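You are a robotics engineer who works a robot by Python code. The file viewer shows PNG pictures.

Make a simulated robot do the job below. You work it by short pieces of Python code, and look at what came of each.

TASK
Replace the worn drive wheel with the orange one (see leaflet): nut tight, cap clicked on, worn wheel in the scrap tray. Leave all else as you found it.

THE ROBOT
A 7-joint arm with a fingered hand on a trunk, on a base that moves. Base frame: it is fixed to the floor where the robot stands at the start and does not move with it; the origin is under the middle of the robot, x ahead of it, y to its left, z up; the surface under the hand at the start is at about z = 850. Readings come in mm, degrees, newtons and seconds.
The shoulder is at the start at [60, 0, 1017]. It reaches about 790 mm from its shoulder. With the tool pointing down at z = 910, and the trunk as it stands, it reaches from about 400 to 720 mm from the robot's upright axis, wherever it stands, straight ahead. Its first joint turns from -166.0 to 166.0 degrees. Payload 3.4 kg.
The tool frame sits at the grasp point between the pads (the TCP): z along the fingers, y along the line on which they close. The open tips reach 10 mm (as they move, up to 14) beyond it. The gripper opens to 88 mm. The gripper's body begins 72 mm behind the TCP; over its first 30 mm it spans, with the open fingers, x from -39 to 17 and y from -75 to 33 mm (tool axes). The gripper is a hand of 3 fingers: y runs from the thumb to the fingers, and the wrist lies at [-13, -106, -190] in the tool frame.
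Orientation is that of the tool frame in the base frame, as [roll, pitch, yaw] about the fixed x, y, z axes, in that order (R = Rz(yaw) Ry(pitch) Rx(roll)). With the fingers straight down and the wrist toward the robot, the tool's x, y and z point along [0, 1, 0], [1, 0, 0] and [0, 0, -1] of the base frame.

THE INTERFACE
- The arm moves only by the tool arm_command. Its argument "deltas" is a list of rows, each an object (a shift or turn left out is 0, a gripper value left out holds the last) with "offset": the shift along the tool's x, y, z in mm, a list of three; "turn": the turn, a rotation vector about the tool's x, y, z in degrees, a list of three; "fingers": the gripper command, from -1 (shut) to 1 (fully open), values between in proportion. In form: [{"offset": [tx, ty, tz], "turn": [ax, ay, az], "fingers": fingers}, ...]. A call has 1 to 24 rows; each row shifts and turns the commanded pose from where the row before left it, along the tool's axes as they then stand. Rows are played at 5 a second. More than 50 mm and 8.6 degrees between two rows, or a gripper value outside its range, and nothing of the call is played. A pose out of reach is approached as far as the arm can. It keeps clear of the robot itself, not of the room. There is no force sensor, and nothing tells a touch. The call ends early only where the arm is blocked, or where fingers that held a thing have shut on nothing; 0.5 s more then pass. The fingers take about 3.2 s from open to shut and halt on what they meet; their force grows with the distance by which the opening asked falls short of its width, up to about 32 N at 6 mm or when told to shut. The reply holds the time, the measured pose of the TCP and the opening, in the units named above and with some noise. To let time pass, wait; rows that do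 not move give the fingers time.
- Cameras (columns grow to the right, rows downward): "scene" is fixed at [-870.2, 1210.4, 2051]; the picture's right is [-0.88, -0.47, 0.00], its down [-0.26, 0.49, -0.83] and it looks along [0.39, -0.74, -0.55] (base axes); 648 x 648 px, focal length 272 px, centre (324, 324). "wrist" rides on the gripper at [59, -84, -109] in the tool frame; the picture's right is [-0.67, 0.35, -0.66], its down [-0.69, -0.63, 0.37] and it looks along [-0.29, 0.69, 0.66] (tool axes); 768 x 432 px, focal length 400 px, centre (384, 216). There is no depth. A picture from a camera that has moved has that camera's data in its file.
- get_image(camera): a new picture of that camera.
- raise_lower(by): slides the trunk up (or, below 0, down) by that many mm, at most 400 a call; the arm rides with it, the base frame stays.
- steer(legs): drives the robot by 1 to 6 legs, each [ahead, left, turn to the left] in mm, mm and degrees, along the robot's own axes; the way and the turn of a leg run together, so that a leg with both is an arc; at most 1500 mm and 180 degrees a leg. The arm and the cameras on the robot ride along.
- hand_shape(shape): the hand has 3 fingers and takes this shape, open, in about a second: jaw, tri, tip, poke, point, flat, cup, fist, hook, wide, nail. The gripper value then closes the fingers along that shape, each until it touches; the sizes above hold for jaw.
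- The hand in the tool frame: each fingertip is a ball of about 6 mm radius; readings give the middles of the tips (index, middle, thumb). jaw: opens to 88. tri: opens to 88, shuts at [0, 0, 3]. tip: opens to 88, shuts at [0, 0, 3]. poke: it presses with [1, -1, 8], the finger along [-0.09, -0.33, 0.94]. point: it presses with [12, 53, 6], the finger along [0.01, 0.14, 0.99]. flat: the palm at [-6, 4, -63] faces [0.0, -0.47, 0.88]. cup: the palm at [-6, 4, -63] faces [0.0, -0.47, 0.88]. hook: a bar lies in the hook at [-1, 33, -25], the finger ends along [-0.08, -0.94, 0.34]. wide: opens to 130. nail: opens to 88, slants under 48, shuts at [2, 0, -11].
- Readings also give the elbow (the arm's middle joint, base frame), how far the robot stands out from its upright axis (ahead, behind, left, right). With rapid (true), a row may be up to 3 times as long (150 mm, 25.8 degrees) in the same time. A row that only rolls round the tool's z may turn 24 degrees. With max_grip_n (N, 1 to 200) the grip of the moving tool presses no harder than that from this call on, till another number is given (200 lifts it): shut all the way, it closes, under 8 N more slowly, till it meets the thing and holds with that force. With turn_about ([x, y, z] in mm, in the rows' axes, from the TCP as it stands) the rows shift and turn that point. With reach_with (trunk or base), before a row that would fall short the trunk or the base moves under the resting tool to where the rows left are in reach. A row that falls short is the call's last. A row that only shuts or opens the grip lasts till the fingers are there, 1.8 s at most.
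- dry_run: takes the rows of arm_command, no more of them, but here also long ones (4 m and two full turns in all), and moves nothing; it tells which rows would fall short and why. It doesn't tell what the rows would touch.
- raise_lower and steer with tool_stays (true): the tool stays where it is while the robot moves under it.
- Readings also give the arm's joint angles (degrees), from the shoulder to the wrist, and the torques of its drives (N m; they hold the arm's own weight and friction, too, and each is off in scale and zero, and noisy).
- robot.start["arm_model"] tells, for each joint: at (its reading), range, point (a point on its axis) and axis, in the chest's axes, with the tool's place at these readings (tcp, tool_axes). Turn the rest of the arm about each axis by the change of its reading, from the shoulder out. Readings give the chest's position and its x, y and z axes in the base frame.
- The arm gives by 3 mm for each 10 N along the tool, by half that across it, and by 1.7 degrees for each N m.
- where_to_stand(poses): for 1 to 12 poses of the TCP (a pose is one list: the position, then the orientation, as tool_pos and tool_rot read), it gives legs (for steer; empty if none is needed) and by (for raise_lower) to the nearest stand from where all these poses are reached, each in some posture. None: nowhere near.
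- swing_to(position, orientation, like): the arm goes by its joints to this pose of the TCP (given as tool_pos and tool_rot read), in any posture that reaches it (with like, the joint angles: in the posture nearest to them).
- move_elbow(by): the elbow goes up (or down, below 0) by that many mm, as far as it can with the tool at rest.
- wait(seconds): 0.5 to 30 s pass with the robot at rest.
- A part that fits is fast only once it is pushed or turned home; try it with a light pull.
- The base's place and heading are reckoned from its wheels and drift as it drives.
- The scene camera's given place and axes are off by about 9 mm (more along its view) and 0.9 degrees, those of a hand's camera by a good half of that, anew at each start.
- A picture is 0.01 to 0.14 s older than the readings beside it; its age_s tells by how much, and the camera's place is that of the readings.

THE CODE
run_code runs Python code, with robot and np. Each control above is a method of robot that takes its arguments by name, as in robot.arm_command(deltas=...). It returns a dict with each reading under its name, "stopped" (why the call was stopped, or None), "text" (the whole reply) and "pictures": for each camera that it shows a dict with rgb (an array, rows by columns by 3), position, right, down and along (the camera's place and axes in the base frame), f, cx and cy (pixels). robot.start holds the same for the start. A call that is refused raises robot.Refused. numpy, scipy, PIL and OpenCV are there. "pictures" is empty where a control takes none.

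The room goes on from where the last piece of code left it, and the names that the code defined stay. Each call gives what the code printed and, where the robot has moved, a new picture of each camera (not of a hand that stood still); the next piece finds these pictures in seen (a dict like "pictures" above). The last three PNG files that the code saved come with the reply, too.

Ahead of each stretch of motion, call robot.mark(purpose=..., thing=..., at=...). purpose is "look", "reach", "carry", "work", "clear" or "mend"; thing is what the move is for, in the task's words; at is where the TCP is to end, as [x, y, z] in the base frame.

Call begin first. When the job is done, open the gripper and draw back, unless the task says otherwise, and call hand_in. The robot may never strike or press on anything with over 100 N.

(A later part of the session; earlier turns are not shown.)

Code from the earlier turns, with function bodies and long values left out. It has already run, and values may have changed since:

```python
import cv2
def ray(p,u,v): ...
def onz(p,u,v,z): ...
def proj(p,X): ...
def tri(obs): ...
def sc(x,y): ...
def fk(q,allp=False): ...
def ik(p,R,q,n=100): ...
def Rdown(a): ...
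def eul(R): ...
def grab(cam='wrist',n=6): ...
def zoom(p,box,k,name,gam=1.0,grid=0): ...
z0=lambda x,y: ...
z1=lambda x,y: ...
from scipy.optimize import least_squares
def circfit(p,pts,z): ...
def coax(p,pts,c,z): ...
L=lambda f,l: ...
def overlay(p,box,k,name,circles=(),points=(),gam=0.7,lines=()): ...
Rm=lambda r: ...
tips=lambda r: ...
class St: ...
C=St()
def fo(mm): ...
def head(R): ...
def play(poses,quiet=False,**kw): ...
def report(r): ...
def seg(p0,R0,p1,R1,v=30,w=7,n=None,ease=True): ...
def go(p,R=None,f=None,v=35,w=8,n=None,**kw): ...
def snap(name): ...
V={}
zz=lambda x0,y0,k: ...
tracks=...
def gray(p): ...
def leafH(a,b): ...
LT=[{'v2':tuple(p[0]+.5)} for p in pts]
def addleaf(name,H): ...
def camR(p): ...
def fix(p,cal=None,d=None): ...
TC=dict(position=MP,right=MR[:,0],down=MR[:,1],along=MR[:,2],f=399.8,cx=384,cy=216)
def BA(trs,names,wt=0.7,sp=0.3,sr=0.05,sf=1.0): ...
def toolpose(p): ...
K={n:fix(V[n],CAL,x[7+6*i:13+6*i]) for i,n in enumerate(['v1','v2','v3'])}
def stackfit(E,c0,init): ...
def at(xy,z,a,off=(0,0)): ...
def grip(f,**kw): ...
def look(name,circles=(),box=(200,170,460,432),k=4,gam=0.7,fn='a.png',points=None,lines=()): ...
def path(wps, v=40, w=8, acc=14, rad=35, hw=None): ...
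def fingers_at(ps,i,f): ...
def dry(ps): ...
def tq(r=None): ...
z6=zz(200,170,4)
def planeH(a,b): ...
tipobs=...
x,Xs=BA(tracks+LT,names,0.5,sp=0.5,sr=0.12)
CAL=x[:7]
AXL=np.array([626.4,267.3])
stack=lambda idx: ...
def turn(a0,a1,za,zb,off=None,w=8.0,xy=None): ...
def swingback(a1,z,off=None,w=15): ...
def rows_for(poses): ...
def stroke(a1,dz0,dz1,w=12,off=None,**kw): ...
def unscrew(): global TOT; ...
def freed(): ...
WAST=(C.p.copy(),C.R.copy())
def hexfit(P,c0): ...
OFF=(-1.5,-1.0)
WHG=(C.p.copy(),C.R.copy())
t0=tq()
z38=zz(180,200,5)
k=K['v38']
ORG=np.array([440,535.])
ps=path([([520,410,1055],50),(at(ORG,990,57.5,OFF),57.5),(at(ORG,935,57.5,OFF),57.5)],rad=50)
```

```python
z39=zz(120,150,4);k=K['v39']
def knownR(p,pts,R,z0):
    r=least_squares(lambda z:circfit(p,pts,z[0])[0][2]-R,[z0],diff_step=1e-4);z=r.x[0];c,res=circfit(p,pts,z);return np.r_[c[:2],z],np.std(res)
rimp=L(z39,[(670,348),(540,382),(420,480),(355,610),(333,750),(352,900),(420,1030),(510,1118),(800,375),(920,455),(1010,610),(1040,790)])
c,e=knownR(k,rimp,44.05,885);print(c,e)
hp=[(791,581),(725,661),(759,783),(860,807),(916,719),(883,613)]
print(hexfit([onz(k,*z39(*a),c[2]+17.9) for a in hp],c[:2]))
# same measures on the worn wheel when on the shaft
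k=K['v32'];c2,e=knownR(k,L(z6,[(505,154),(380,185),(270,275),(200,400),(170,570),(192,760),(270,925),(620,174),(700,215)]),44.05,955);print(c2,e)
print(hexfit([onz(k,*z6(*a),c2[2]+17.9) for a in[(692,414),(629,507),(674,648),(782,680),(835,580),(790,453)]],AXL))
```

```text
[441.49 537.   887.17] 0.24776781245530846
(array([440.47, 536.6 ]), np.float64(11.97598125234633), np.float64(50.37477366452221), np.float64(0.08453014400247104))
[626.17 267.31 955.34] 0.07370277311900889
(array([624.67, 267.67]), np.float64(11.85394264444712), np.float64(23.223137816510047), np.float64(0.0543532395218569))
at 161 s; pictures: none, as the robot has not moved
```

```python
ORG=np.array([441.5,537.0]);OFF=(-1.8,-1.4)
go(at(ORG,897.8,57.5,OFF),57.5,v=14)
look('v40',fn='b.png')
grip(-1,max_grip_n=18)
look('v41',fn='a.png')
```

```text
t 162.0 pos [442.5, 538.1, 897.3] err [ 1.77 -1.05 -0.5 ] rerr [-0.16 -0.25 -0.2 ] head 57.3 open 63.5 stop None
   tips [[4.9, 38.2, 2.6], [-9.0, 37.8, 3.5], [0.2, -37.7, 3.3]] q [-32.6, 43.4, 17.6, 85.2, -49.2, 21.9, 48.4] tq [-0.2, -11.94, 0.91, -4.41, -0.15, -0.39, 0.06]
t 164.1 pos [442.6, 538.3, 897.4] err [ 1.87 -0.85 -0.4 ] rerr [-0.16 -0.25 -0.2 ] head 57.3 open 35.9 stop None
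   tips [[4.8, 23.1, 2.9], [-10.6, 22.9, 3.3], [-0.7, -25.8, 1.6]] q [-32.6, 43.4, 17.6, 85.3, -49.3, 21.8, 48.4] tq [0.56, -12.59, 1.08, -5.06, -0.11, -0.29, 0.0]
at 164 s; pictures: scene, wrist, b.png, a.png
```

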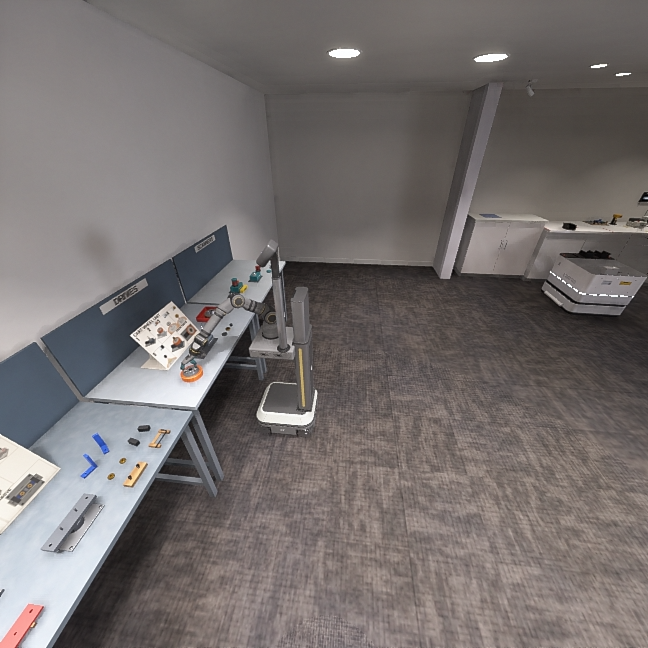

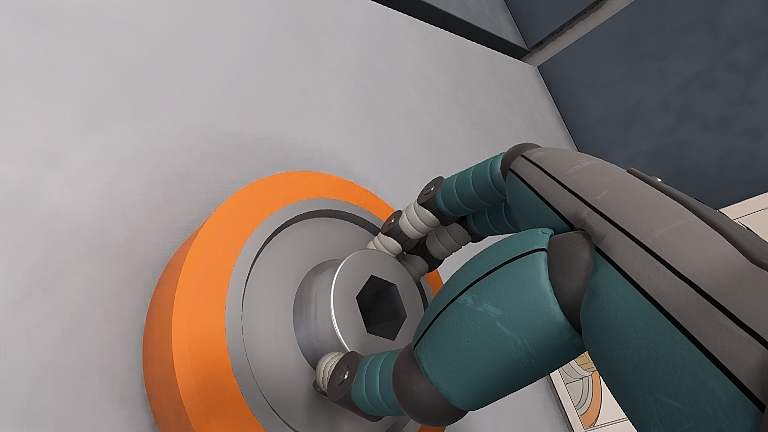

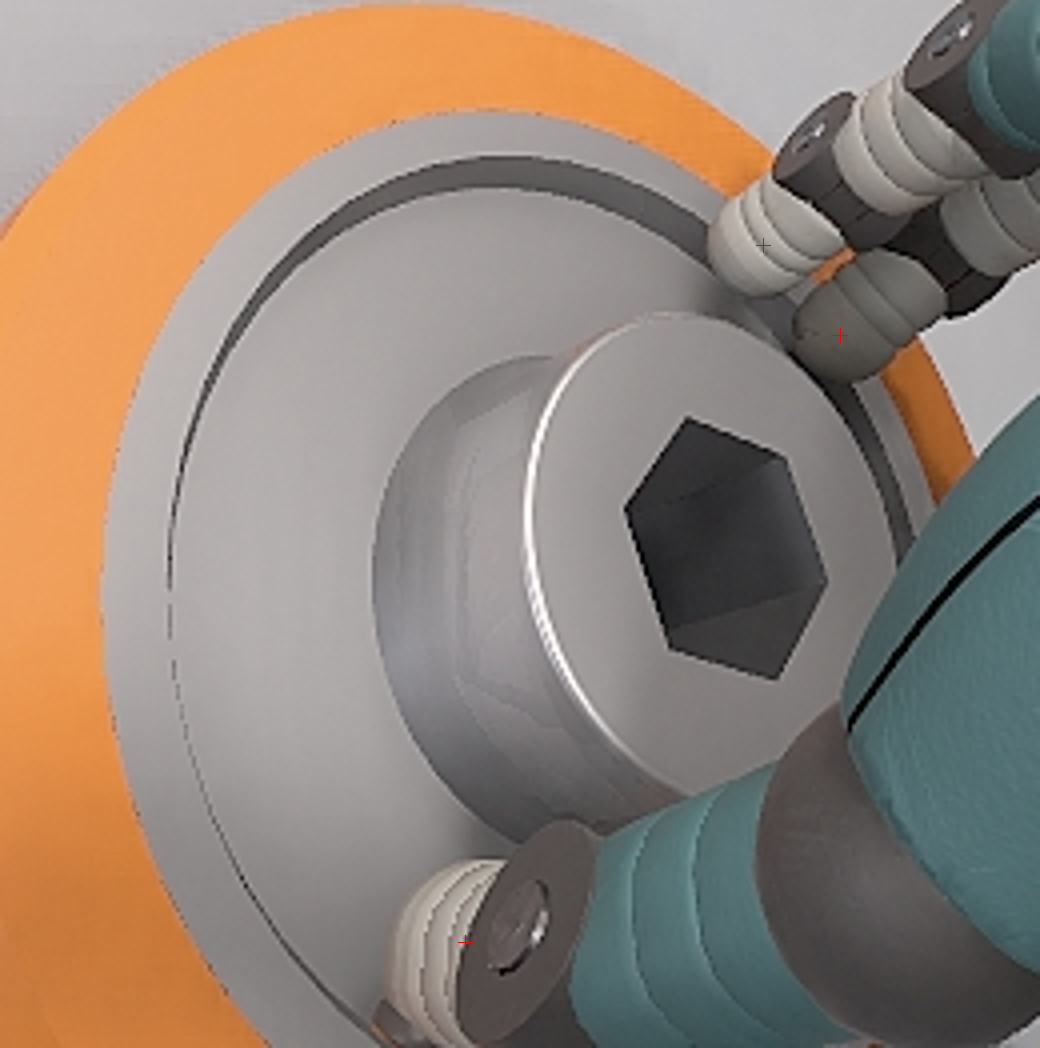

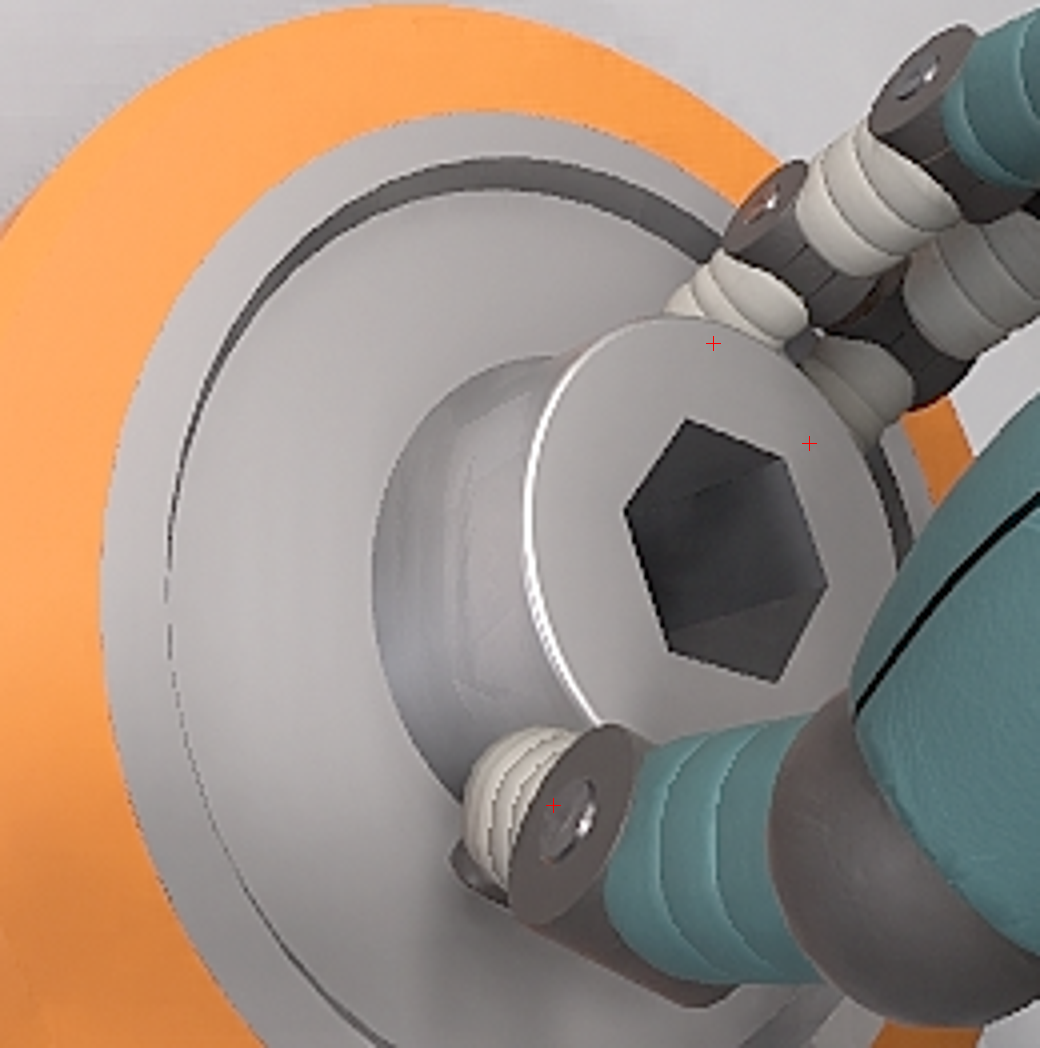

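```python
robot.mark(purpose="carry",thing="orange wheel",at=[626,269,965])
ps=path([([455,520,1075],55),([WHG[0][0],WHG[0][1],1075],30)],rad=70,acc=10,v=35)
play(ps)
look('v42',stack([8]),fn='a.png',box=(120,150,460,432),k=4)
```

```text
t 169.0 pos [627.6, 268.7, 1074.5] err [ 1.08 -0.4  -0.5 ] rerr [-0.07 -0.27 -0.3 ] head 29.7 open 34.4 stop None
   tips [[4.8, 23.1, 2.9], [-8.5, 22.3, 3.9], [-0.5, -27.0, 3.3]] q [15.1, 8.7, 26.1, 100.5, -9.6, 34.8, 8.6] tq [-0.18, -10.88, 0.64, -7.92, 0.02, -1.22, 0.1]
at 169 s; pictures: scene, wrist, a.png
```

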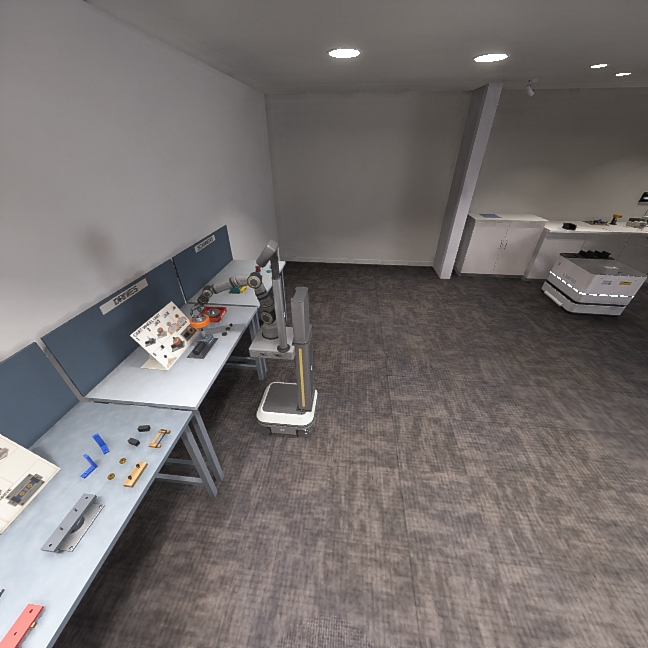

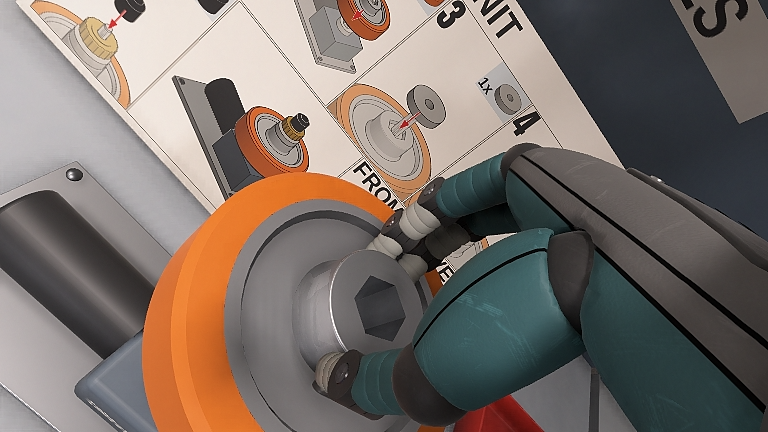

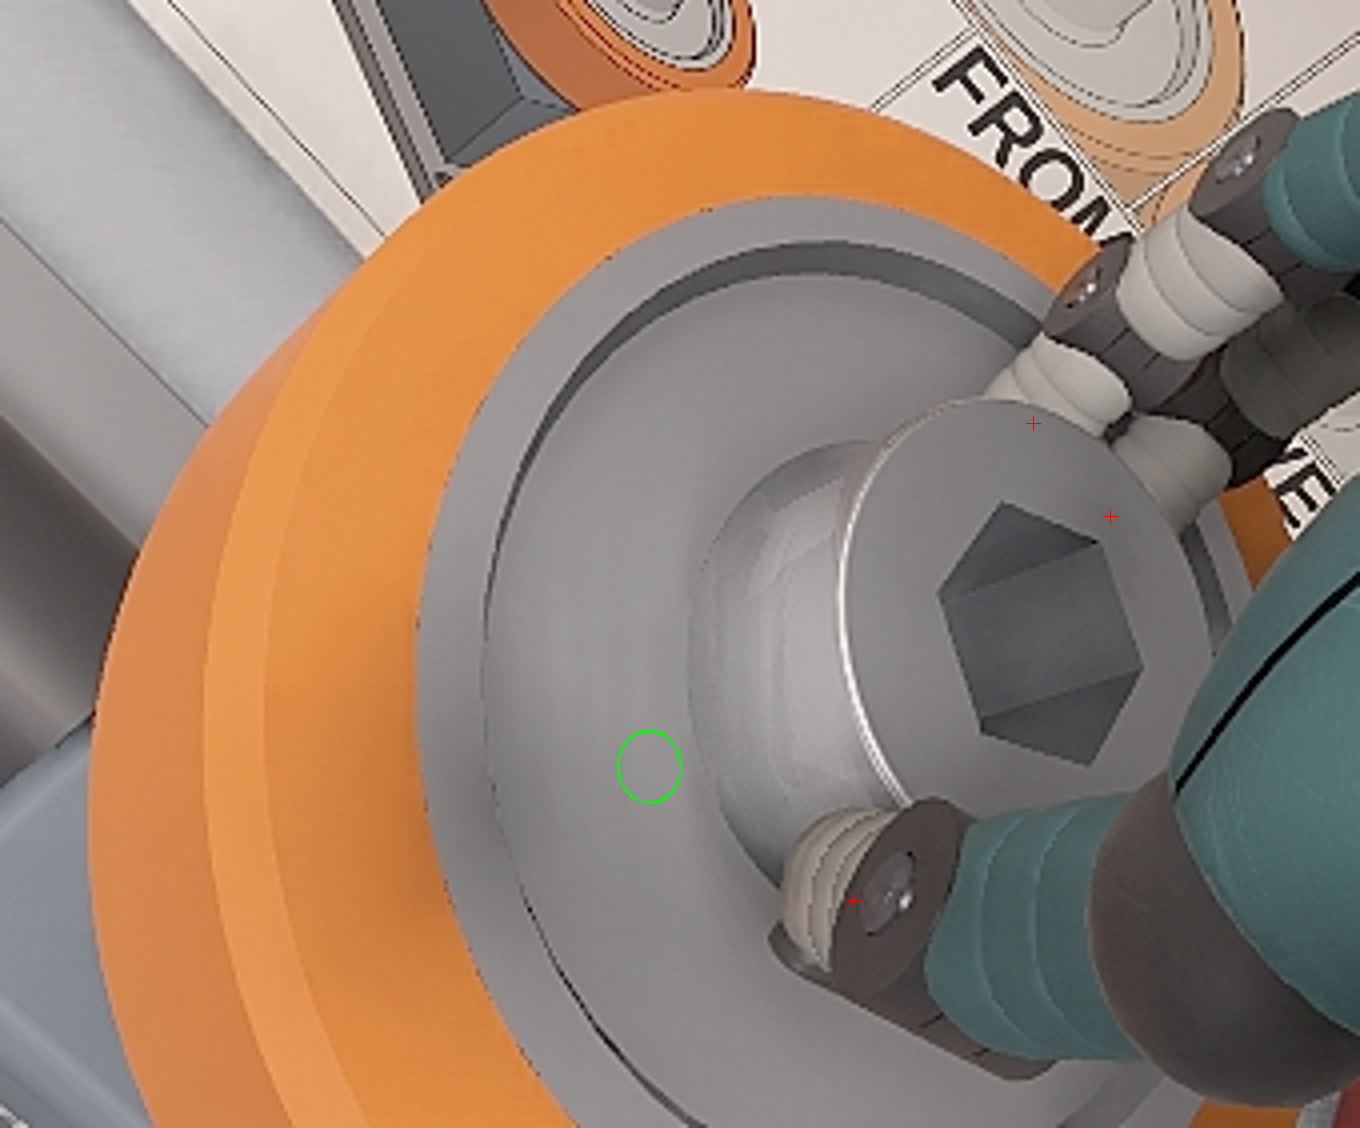

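```python
go([C.p[0],C.p[1],1022],v=14)
look('v43',stack([8]),fn='a.png',box=(120,150,460,432),k=3)
tracks[4].pop('v6',None)
tracks[3].pop('v10',None)
LX=np.array(Xs[10:])
for it in range(3):
    lc=LX.mean(0);ln=np.linalg.svd(LX-lc)[2][2];d=(LX-lc)@ln;LX=LX[np.abs(d)<2*np.std(d)]
print(lc,ln,np.std(d),len(LX))
for n in('v13','v27','v29','v32','v33','v34','v35','v38','v42','v43'): print(n,addleaf(n,planeH(K['v2'],K[n])),end='; ')
for i,t in enumerate(tracks): print(i,tri([(K[n],*uv) for n,uv in t.items()]))
```

```text
t 170.6 pos [628.1, 268.7, 1021.5] err [ 1.58 -0.4  -0.5 ] rerr [-0.07 -0.27 -0.3 ] head 29.7 open 34.4 stop None
   tips [[4.8, 23.1, 2.9], [-8.5, 22.3, 3.9], [-0.5, -27.0, 3.3]] q [12.9, 12.2, 24.0, 106.4, -14.5, 25.9, 13.0] tq [-0.24, -10.79, 0.64, -7.72, -0.09, -1.31, 0.1]
[754.7  382.83 945.34] [-0.8  -0.35  0.48] 1.4268635104772796 46
v13 15; v27 30; v29 28; v32 26; v33 28; v34 28; v35 29; v38 24; v42 19; v43 21; 0 (array([595.72, 312.27, 956.54]), [array([0. , 0.1]), array([0.3, 0. ]), array([-0.6,  0. ])])
1 (array([572.41, 276.78, 956.76]), [array([-0.3,  0. ]), array([ 0.3, -0.3]), array([0.3, 0.1])])
2 (array([586.65, 230.13, 953.58]), [array([-0.1,  0.1]), array([-0.1, -0.3]), array([0.3, 0. ])])
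3 (array([598.89, 220.47, 954.95]), [array([0., 0.]), array([-0.1, -0. ])])
4 (array([629.27, 213.02, 955.82]), [array([0.3, 0.2]), array([-0.2, -0.3]), array([0. , 0.3]), array([-0.2,  0.2])])
5 (array([674.94, 291.79, 955.68]), [array([0.2, 0.4]), array([ 0.3, -0.2]), array([ 0.1, -0.2]), array([-0.3, -0.2]), array([-0.7,  0.1]), array([0.2, 0.3])])
6 (array([661.38, 308.7 , 956.  ]), [array([0.1, 0. ]), array([ 0.3, -0.1]), array([0.1, 0.1]), array([-0. ,  0.1]), array([-0.6,  0.3]), array([-0.2, -0.1])])
7 (array([615.62, 320.59, 956.51]), [array([ 0.1, -0. ]), array([-0.3,  0.1]), array([ 0.2, -0.1])])
8 (array([600.06, 197.02, 860.28]), [array([-0., -0.]), array([0., 0.])])
9 (array([675.69, 244.68, 956.31]), [array([-0. , -0.1]), array([0.3, 0.1]), array([-0.1,  0.1]), array([-0.2,  0. ])])
at 171 s; pictures: scene, wrist, a.png
```

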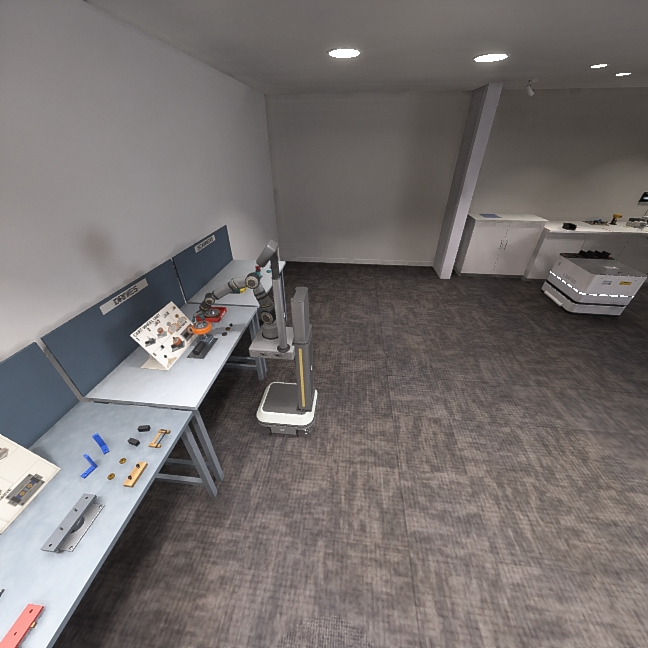

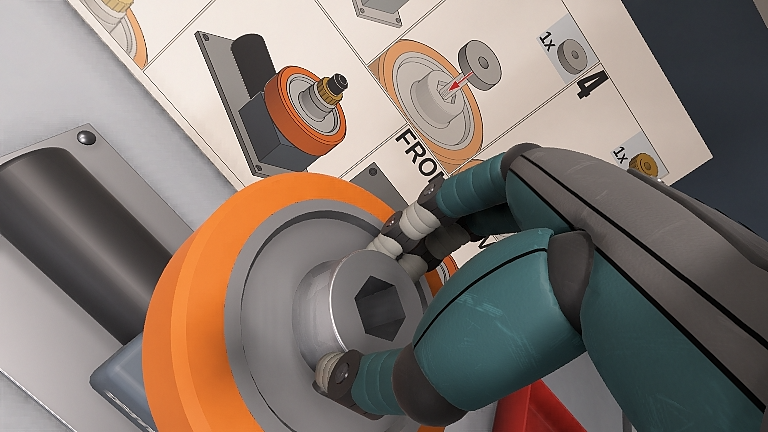

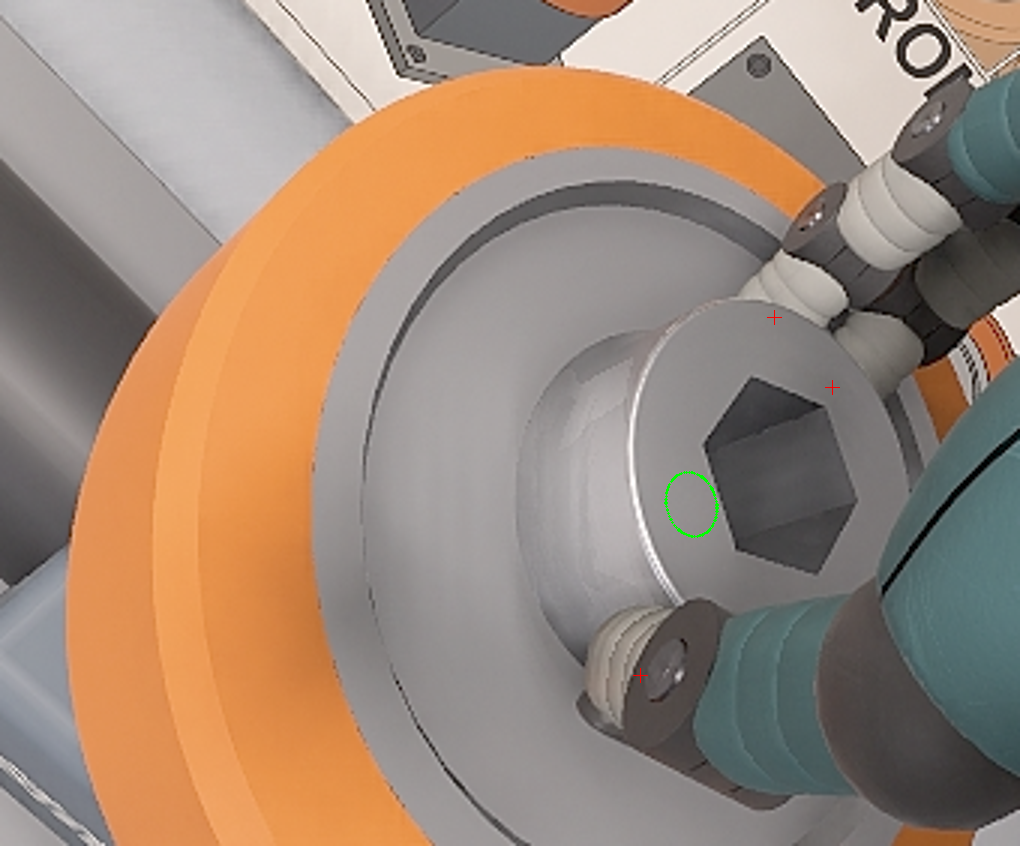

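```python
import time
from scipy.sparse import lil_matrix
def BA2(trs,names,sp=0.7,sr=0.15,wt=0.5):
    trs=[{k:v for k,v in t.items() if k in names} for t in trs];ids=[i for i,t in enumerate(trs) if len(t)>1];trs=[trs[i] for i in ids]
    X0=np.array([tri([(K[n],*uv) for n,uv in t.items()])[0] for t in trs])
    ob={n:([i for i,t in enumerate(trs) if n in t],np.array([t[n] for t in trs if n in t])) for n in names}
    N=len(names);TX=np.array([a for a,b in tipobs]);TU=np.array([b for a,b in tipobs])
    def res(x):
        cal=x[:7];D=x[7:7+6*N].reshape(-1,6);X=x[7+6*N:].reshape(-1,3)+X0
        out=[((proj(fix(V[n],cal,D[i]),X[ob[n][0]])-ob[n][1])/0.25).ravel() for i,n in enumerate(names)]
        out+=[((proj(fix(TC,cal),TX)-TU)*wt).ravel(),cal/[4,4,4,.5,.5,.5,.3],(D/[sp,sp,sp,sr,sr,sr]).ravel()]
        return np.concatenate(out)
    r=least_squares(res,np.r_[CAL,np.zeros(6*N+X0.size)],loss='cauchy',f_scale=2,max_nfev=25,x_scale='jac')
    D=r.x[7:7+6*N].reshape(-1,6);X=r.x[7+6*N:].reshape(-1,3)+X0
    print('cal',r.x[:7],'med',np.median(np.abs(r.fun))*.25)
    for n,d in zip(names,D): print(n,d)
    return r.x[:7],dict(zip(names,D)),dict(zip(ids,X))
def blob(n,X,rad=9):
    u,v=proj(K[n],X);g=gray(V[n]).astype(float);x0,y0=int(u-rad-4),int(v-rad-4);w=g[y0:y0+2*rad+9,x0:x0+2*rad+9]
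    m=(w<(np.median(w)*0.62)).astype(np.uint8);cs,_=cv2.findContours(m,cv2.RETR_EXTERNAL,cv2.CHAIN_APPROX_NONE);h=cv2.convexHull(max(cs,key=len));M=cv2.moments(h)
    return (x0+M['m10']/M['m00']+.5,y0+M['m01']/M['m00']+.5)
B=onz(K['v1'],60+497/4,170+75/4,860.5)
tb={n:blob(n,B) for n in('v1','v2','v27','v29','v32','v33','v34','v35','v38','v42','v43')};print(tri([(K[n],*uv) for n,uv in tb.items()]))
ALL=tracks+[tb]+LT
names=['v1','v2','v3','v4','v5','v6','v10','v13','v27','v29','v32','v33','v34','v35','v38','v42','v43']
t=time.time();cal2,DD,XM=BA2(ALL,names);print(time.time()-t)
```

```text
(array([609.8 , 430.54, 860.53]), [array([-0.6,  0.4]), array([-1.1,  0.6]), array([-1.1, -0.6]), array([-1. ,  0.8]), array([-0.5, -2.3]), array([-1.9, -1.3]), array([-1.1, -0.2]), array([-0.3, -0.1]), array([1.1, 1. ]), array([2.7, 0.1]), array([3.4, 0.2])])
cal [-0.07  3.42 -0.81  0.76  0.35  0.19  0.07] med 0.06051312575463896
v1 [-1.17 -0.08  0.28  0.09 -0.03 -0.04]
v2 [-0.36 -0.13 -0.23 -0.01  0.1   0.16]
v3 [-0.28  0.11  0.29  0.09  0.05 -0.  ]
v4 [-0.76  0.28  0.92 -0.06  0.06  0.32]
v5 [ 0.46  0.08 -0.09  0.01  0.04 -0.07]
v6 [-0.31 -0.69  1.34 -0.1   0.01 -0.13]
v10 [-0.41  0.21  0.24 -0.1  -0.05  0.01]
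v13 [ 0.65  2.68  0.7  -0.02 -0.15  0.24]
v27 [ 0.22  0.84 -0.53 -0.17  0.01  0.1 ]
v29 [ 0.06 -0.21 -0.47 -0.14  0.01  0.11]
v32 [-0.47  0.08  0.87  0.1  -0.14 -0.05]
v33 [-0.75  0.22  0.08  0.05 -0.05 -0.05]
v34 [ 0.07  0.07 -0.52  0.06  0.08  0.03]
v35 [ 0.55 -0.01 -0.5   0.06  0.05  0.07]
v38 [ 0.67 -0.6  -0.54 -0.08 -0.05 -0.14]
v42 [ 0.7  -0.38 -0.61  0.04 -0.06 -0.36]
v43 [ 1.25 -0.42 -0.32  0.01  0.06 -0.36]
3.523902654647827
at 171 s; pictures: none, as the robot has not moved
```

```python
CAL=cal2
for n in names: K[n]=fix(V[n],CAL,DD[n])
xy=C.p[:2]+[-0.9,0]
play([[np.r_[xy,z],Rdown(30.2),None] for z in(1020,1018,1016,1014,1012,1010)])
look('v44',stack([8]),fn='a.png',box=(120,150,460,432),k=3)
```

```text
t 172.3 pos [626.3, 269.1, 1010.2] err [0.68 0.   0.2 ] rerr [-0.16 -0.32 -0.1 ] head 30.1 open 34.4 stop None
   tips [[4.8, 23.1, 2.9], [-8.5, 22.3, 3.9], [-0.5, -27.0, 3.3]] q [12.5, 13.0, 23.5, 107.8, -15.4, 23.7, 13.5] tq [0.5, -10.73, 0.83, -7.65, 0.01, -1.3, 0.02]
at 172 s; pictures: scene, wrist, a.png
```

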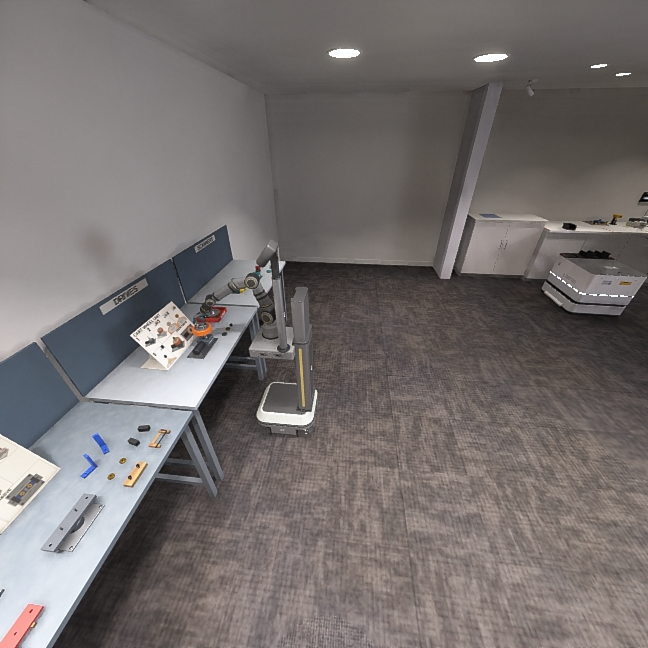

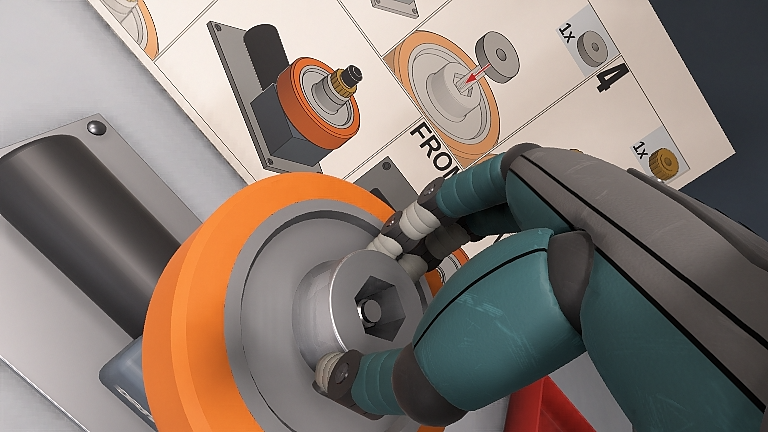

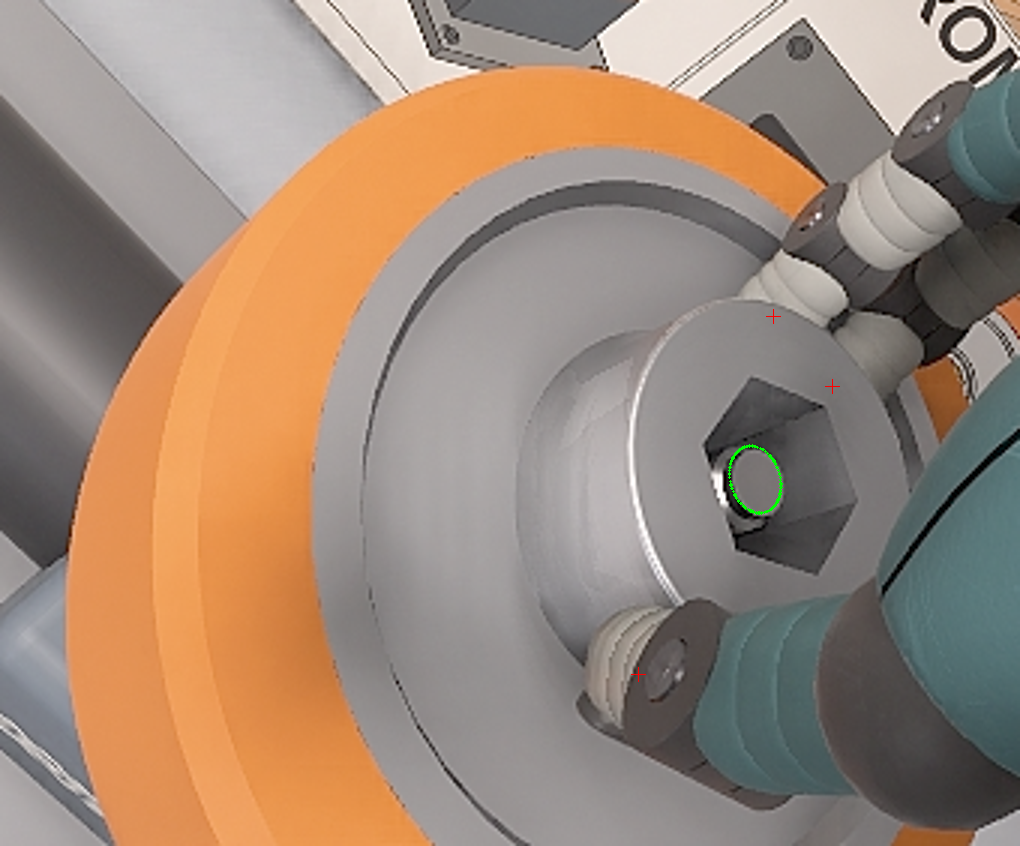

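```python
xy=xy+[0.3,0]
play([[np.r_[xy,z],Rdown(30.2),None] for z in(1007,1002,997,992)])
assert tq()[1]<-7.5
play([[np.r_[xy,z],Rdown(30.2),None] for z in(987,981,975,970,966,963.5,962)])
look('v45',stack([0,2,8]),fn='a.png')
```

```text
t 173.5 pos [628.3, 267.8, 990.9] err [ 2.38 -1.3  -1.1 ] rerr [-0.21 -0.24 -0.1 ] head 30.1 open 34.4 stop None
   tips [[4.8, 23.1, 2.9], [-8.5, 22.3, 3.9], [1.4, -26.4, 3.5]] q [11.1, 14.8, 22.0, 109.1, -17.7, 20.8, 15.5] tq [-0.06, -11.05, 0.4, -7.55, -0.12, -1.3, 0.1]
t 175.2 pos [626.2, 269.3, 966.4] err [0.28 0.2  4.4 ] rerr [-0.02 -0.36 -0.1 ] head 30.1 open 34.3 stop None
   tips [[4.8, 23.1, 2.9], [-8.5, 22.3, 3.9], [-0.6, -25.9, 2.8]] q [7.7, 17.4, 18.5, 110.7, -21.8, 16.4, 19.7] tq [0.12, -6.07, -0.35, -3.43, -0.17, 0.25, -0.04]
at 175 s; pictures: scene, wrist, a.png
```

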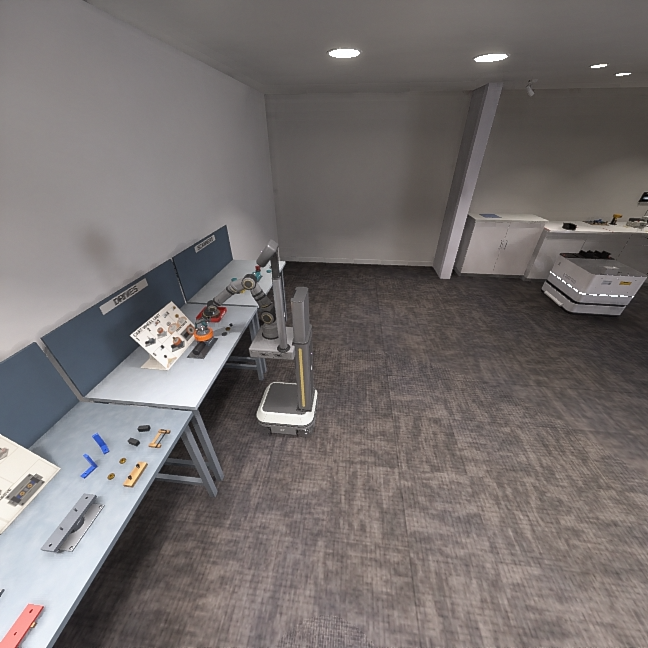

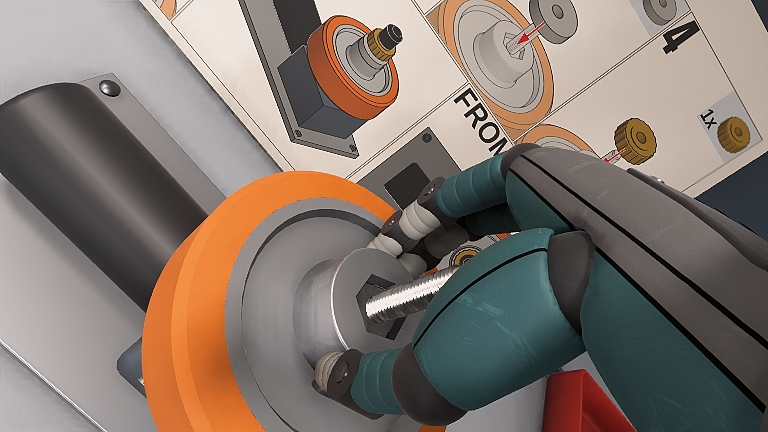

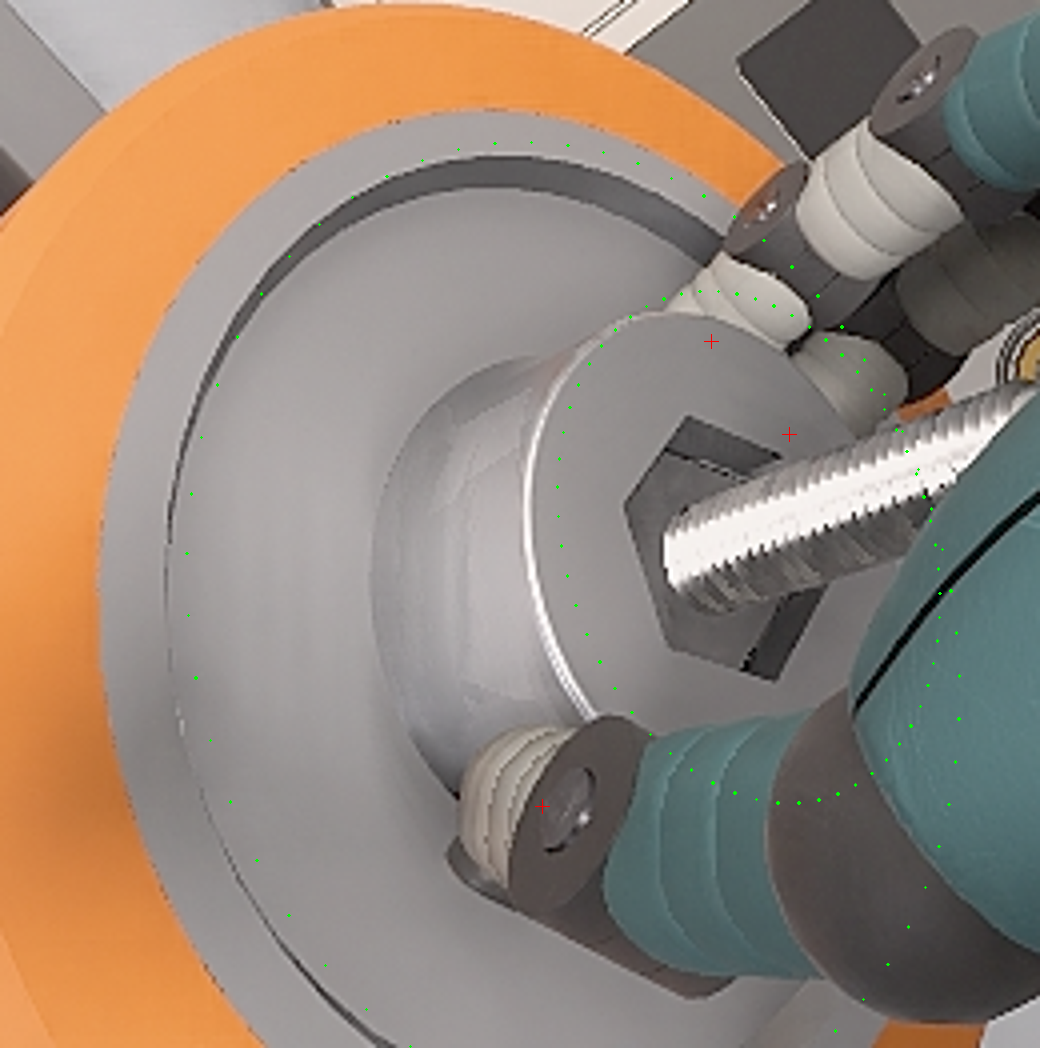

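```python
TCc=fix(TC,CAL)
wt31=L(z6,[(640,352),(560,380),(505,460),(489,550),(505,665),(560,765),(720,378),(790,445),(838,540),(852,640)])
print('washer in tool frame, on bench',knownR(TCc,wt31,20.85,1.0), knownR(TCc,L(z6,[(677,516),(641,560),(650,610),(693,640),(725,620),(732,585),(715,535)]),5.5,1.0))
wt30=L(z6,[(650,344),(575,372),(522,450),(506,540),(520,645),(545,700),(780,405),(840,500),(864,600)])
print('held',knownR(TCc,wt30,20.85,1.0))
wt27=L(z6,[(645,342),(565,370),(515,445),(497,540),(512,645),(570,752),(780,405),(858,600)])
print('on hub',knownR(TCc,wt27,20.85,1.0))
robot.mark(purpose="clear",thing="orange wheel",at=[626,269,1035])
play([[np.r_[xy,z],C.R,fo(60)] for z in(964,965.5,966.5,967,967.5)])
assert C.last['opening']>52
look('v46',stack([0,2,8]),fn='b.png')
```

```text
washer in tool frame, on bench (array([-1.49, -3.49, -1.34]), np.float64(0.17578395831246946)) (array([-2.53, -1.84,  0.33]), np.float64(0.10690449676496976))
held (array([-2.14, -1.8 , -1.82]), np.float64(0.13333333333333336))
on hub (array([-2.54, -0.85,  0.  ]), np.float64(0.21469455046647085))
t 176.8 pos [626.3, 267.4, 966.7] err [ 0.38 -1.7  -0.8 ] rerr [-0.17 -0.1   0.  ] head 30.2 open 58.8 stop None
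   tips [[4.5, 35.7, 2.8], [-8.8, 36.9, 2.7], [0.2, -35.7, 1.7]] q [7.9, 17.2, 18.7, 110.8, -21.5, 16.7, 19.4] tq [0.09, -8.84, 0.57, -4.84, 0.02, -0.44, 0.02]
at 177 s; pictures: scene, wrist, b.png
```

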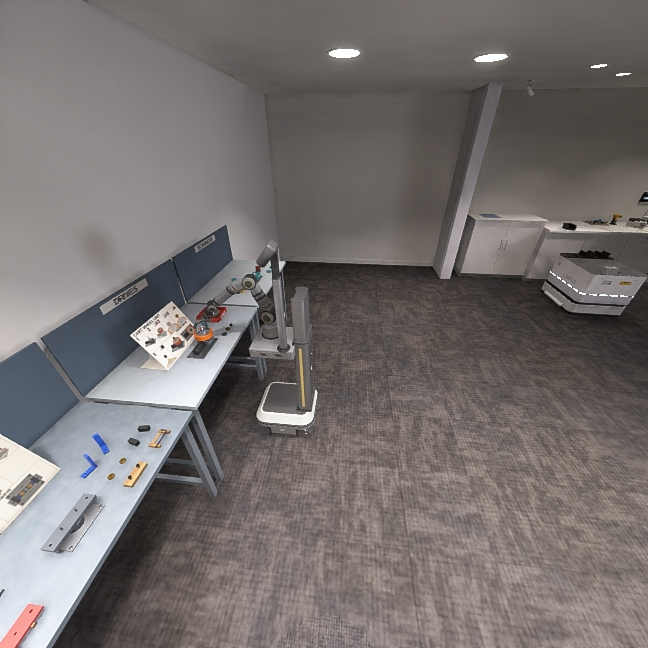

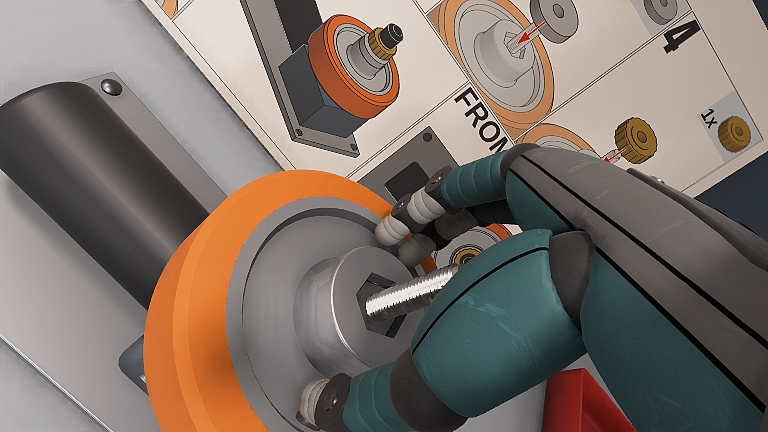

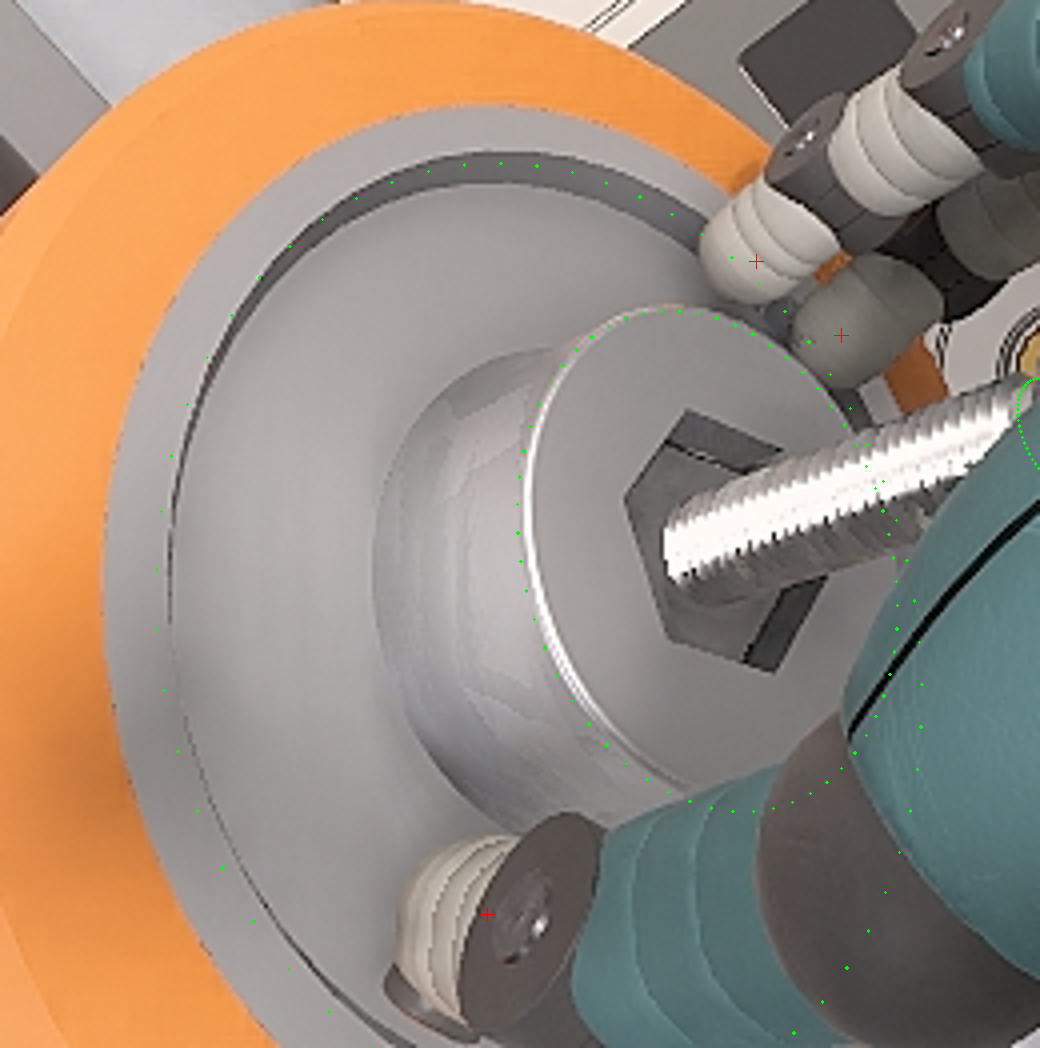

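```python
robot.mark(purpose="reach",thing="washer",at=[590,122,860])
pw=WAST[0]+WAST[1]@[-0.2,-0.4,0];pw[2]=859.8
ps=path([(np.r_[xy,1040],32),([598,150,1040],42),(np.r_[pw[:2],950],45),(pw,45)],rad=40)
play(ps);look('v47',fn='b.png')
grip(-1,max_grip_n=10);look('v48',fn='a.png')
```

```text
t 180.1 pos [590.1, 119.1, 860.6] err [ 0.24 -2.48  0.8 ] rerr [ 0.14 -0.14 -0.1 ] head 44.9 open 58.4 stop None
   tips [[4.5, 35.7, 2.8], [-9.4, 36.0, 2.7], [0.2, -35.7, 1.7]] q [56.4, 27.6, 40.6, 130.4, 86.5, 8.0, -129.9] tq [0.39, -6.23, 1.79, -2.56, 0.1, 0.18, -0.03]
t 182.1 pos [589.6, 120.1, 859.5] err [-0.26 -1.48 -0.3 ] rerr [ 0.14 -0.   -0.4 ] head 44.6 open 34.7 stop None
   tips [[5.2, 22.5, 3.5], [-9.5, 23.3, 4.2], [0.7, -24.2, 2.4]] q [56.1, 27.5, 40.4, 130.5, 85.9, 8.0, -129.0] tq [-0.21, -5.98, 1.17, -2.42, 0.07, 0.0, -0.07]
at 182 s; pictures: scene, wrist, b.png, a.png
```

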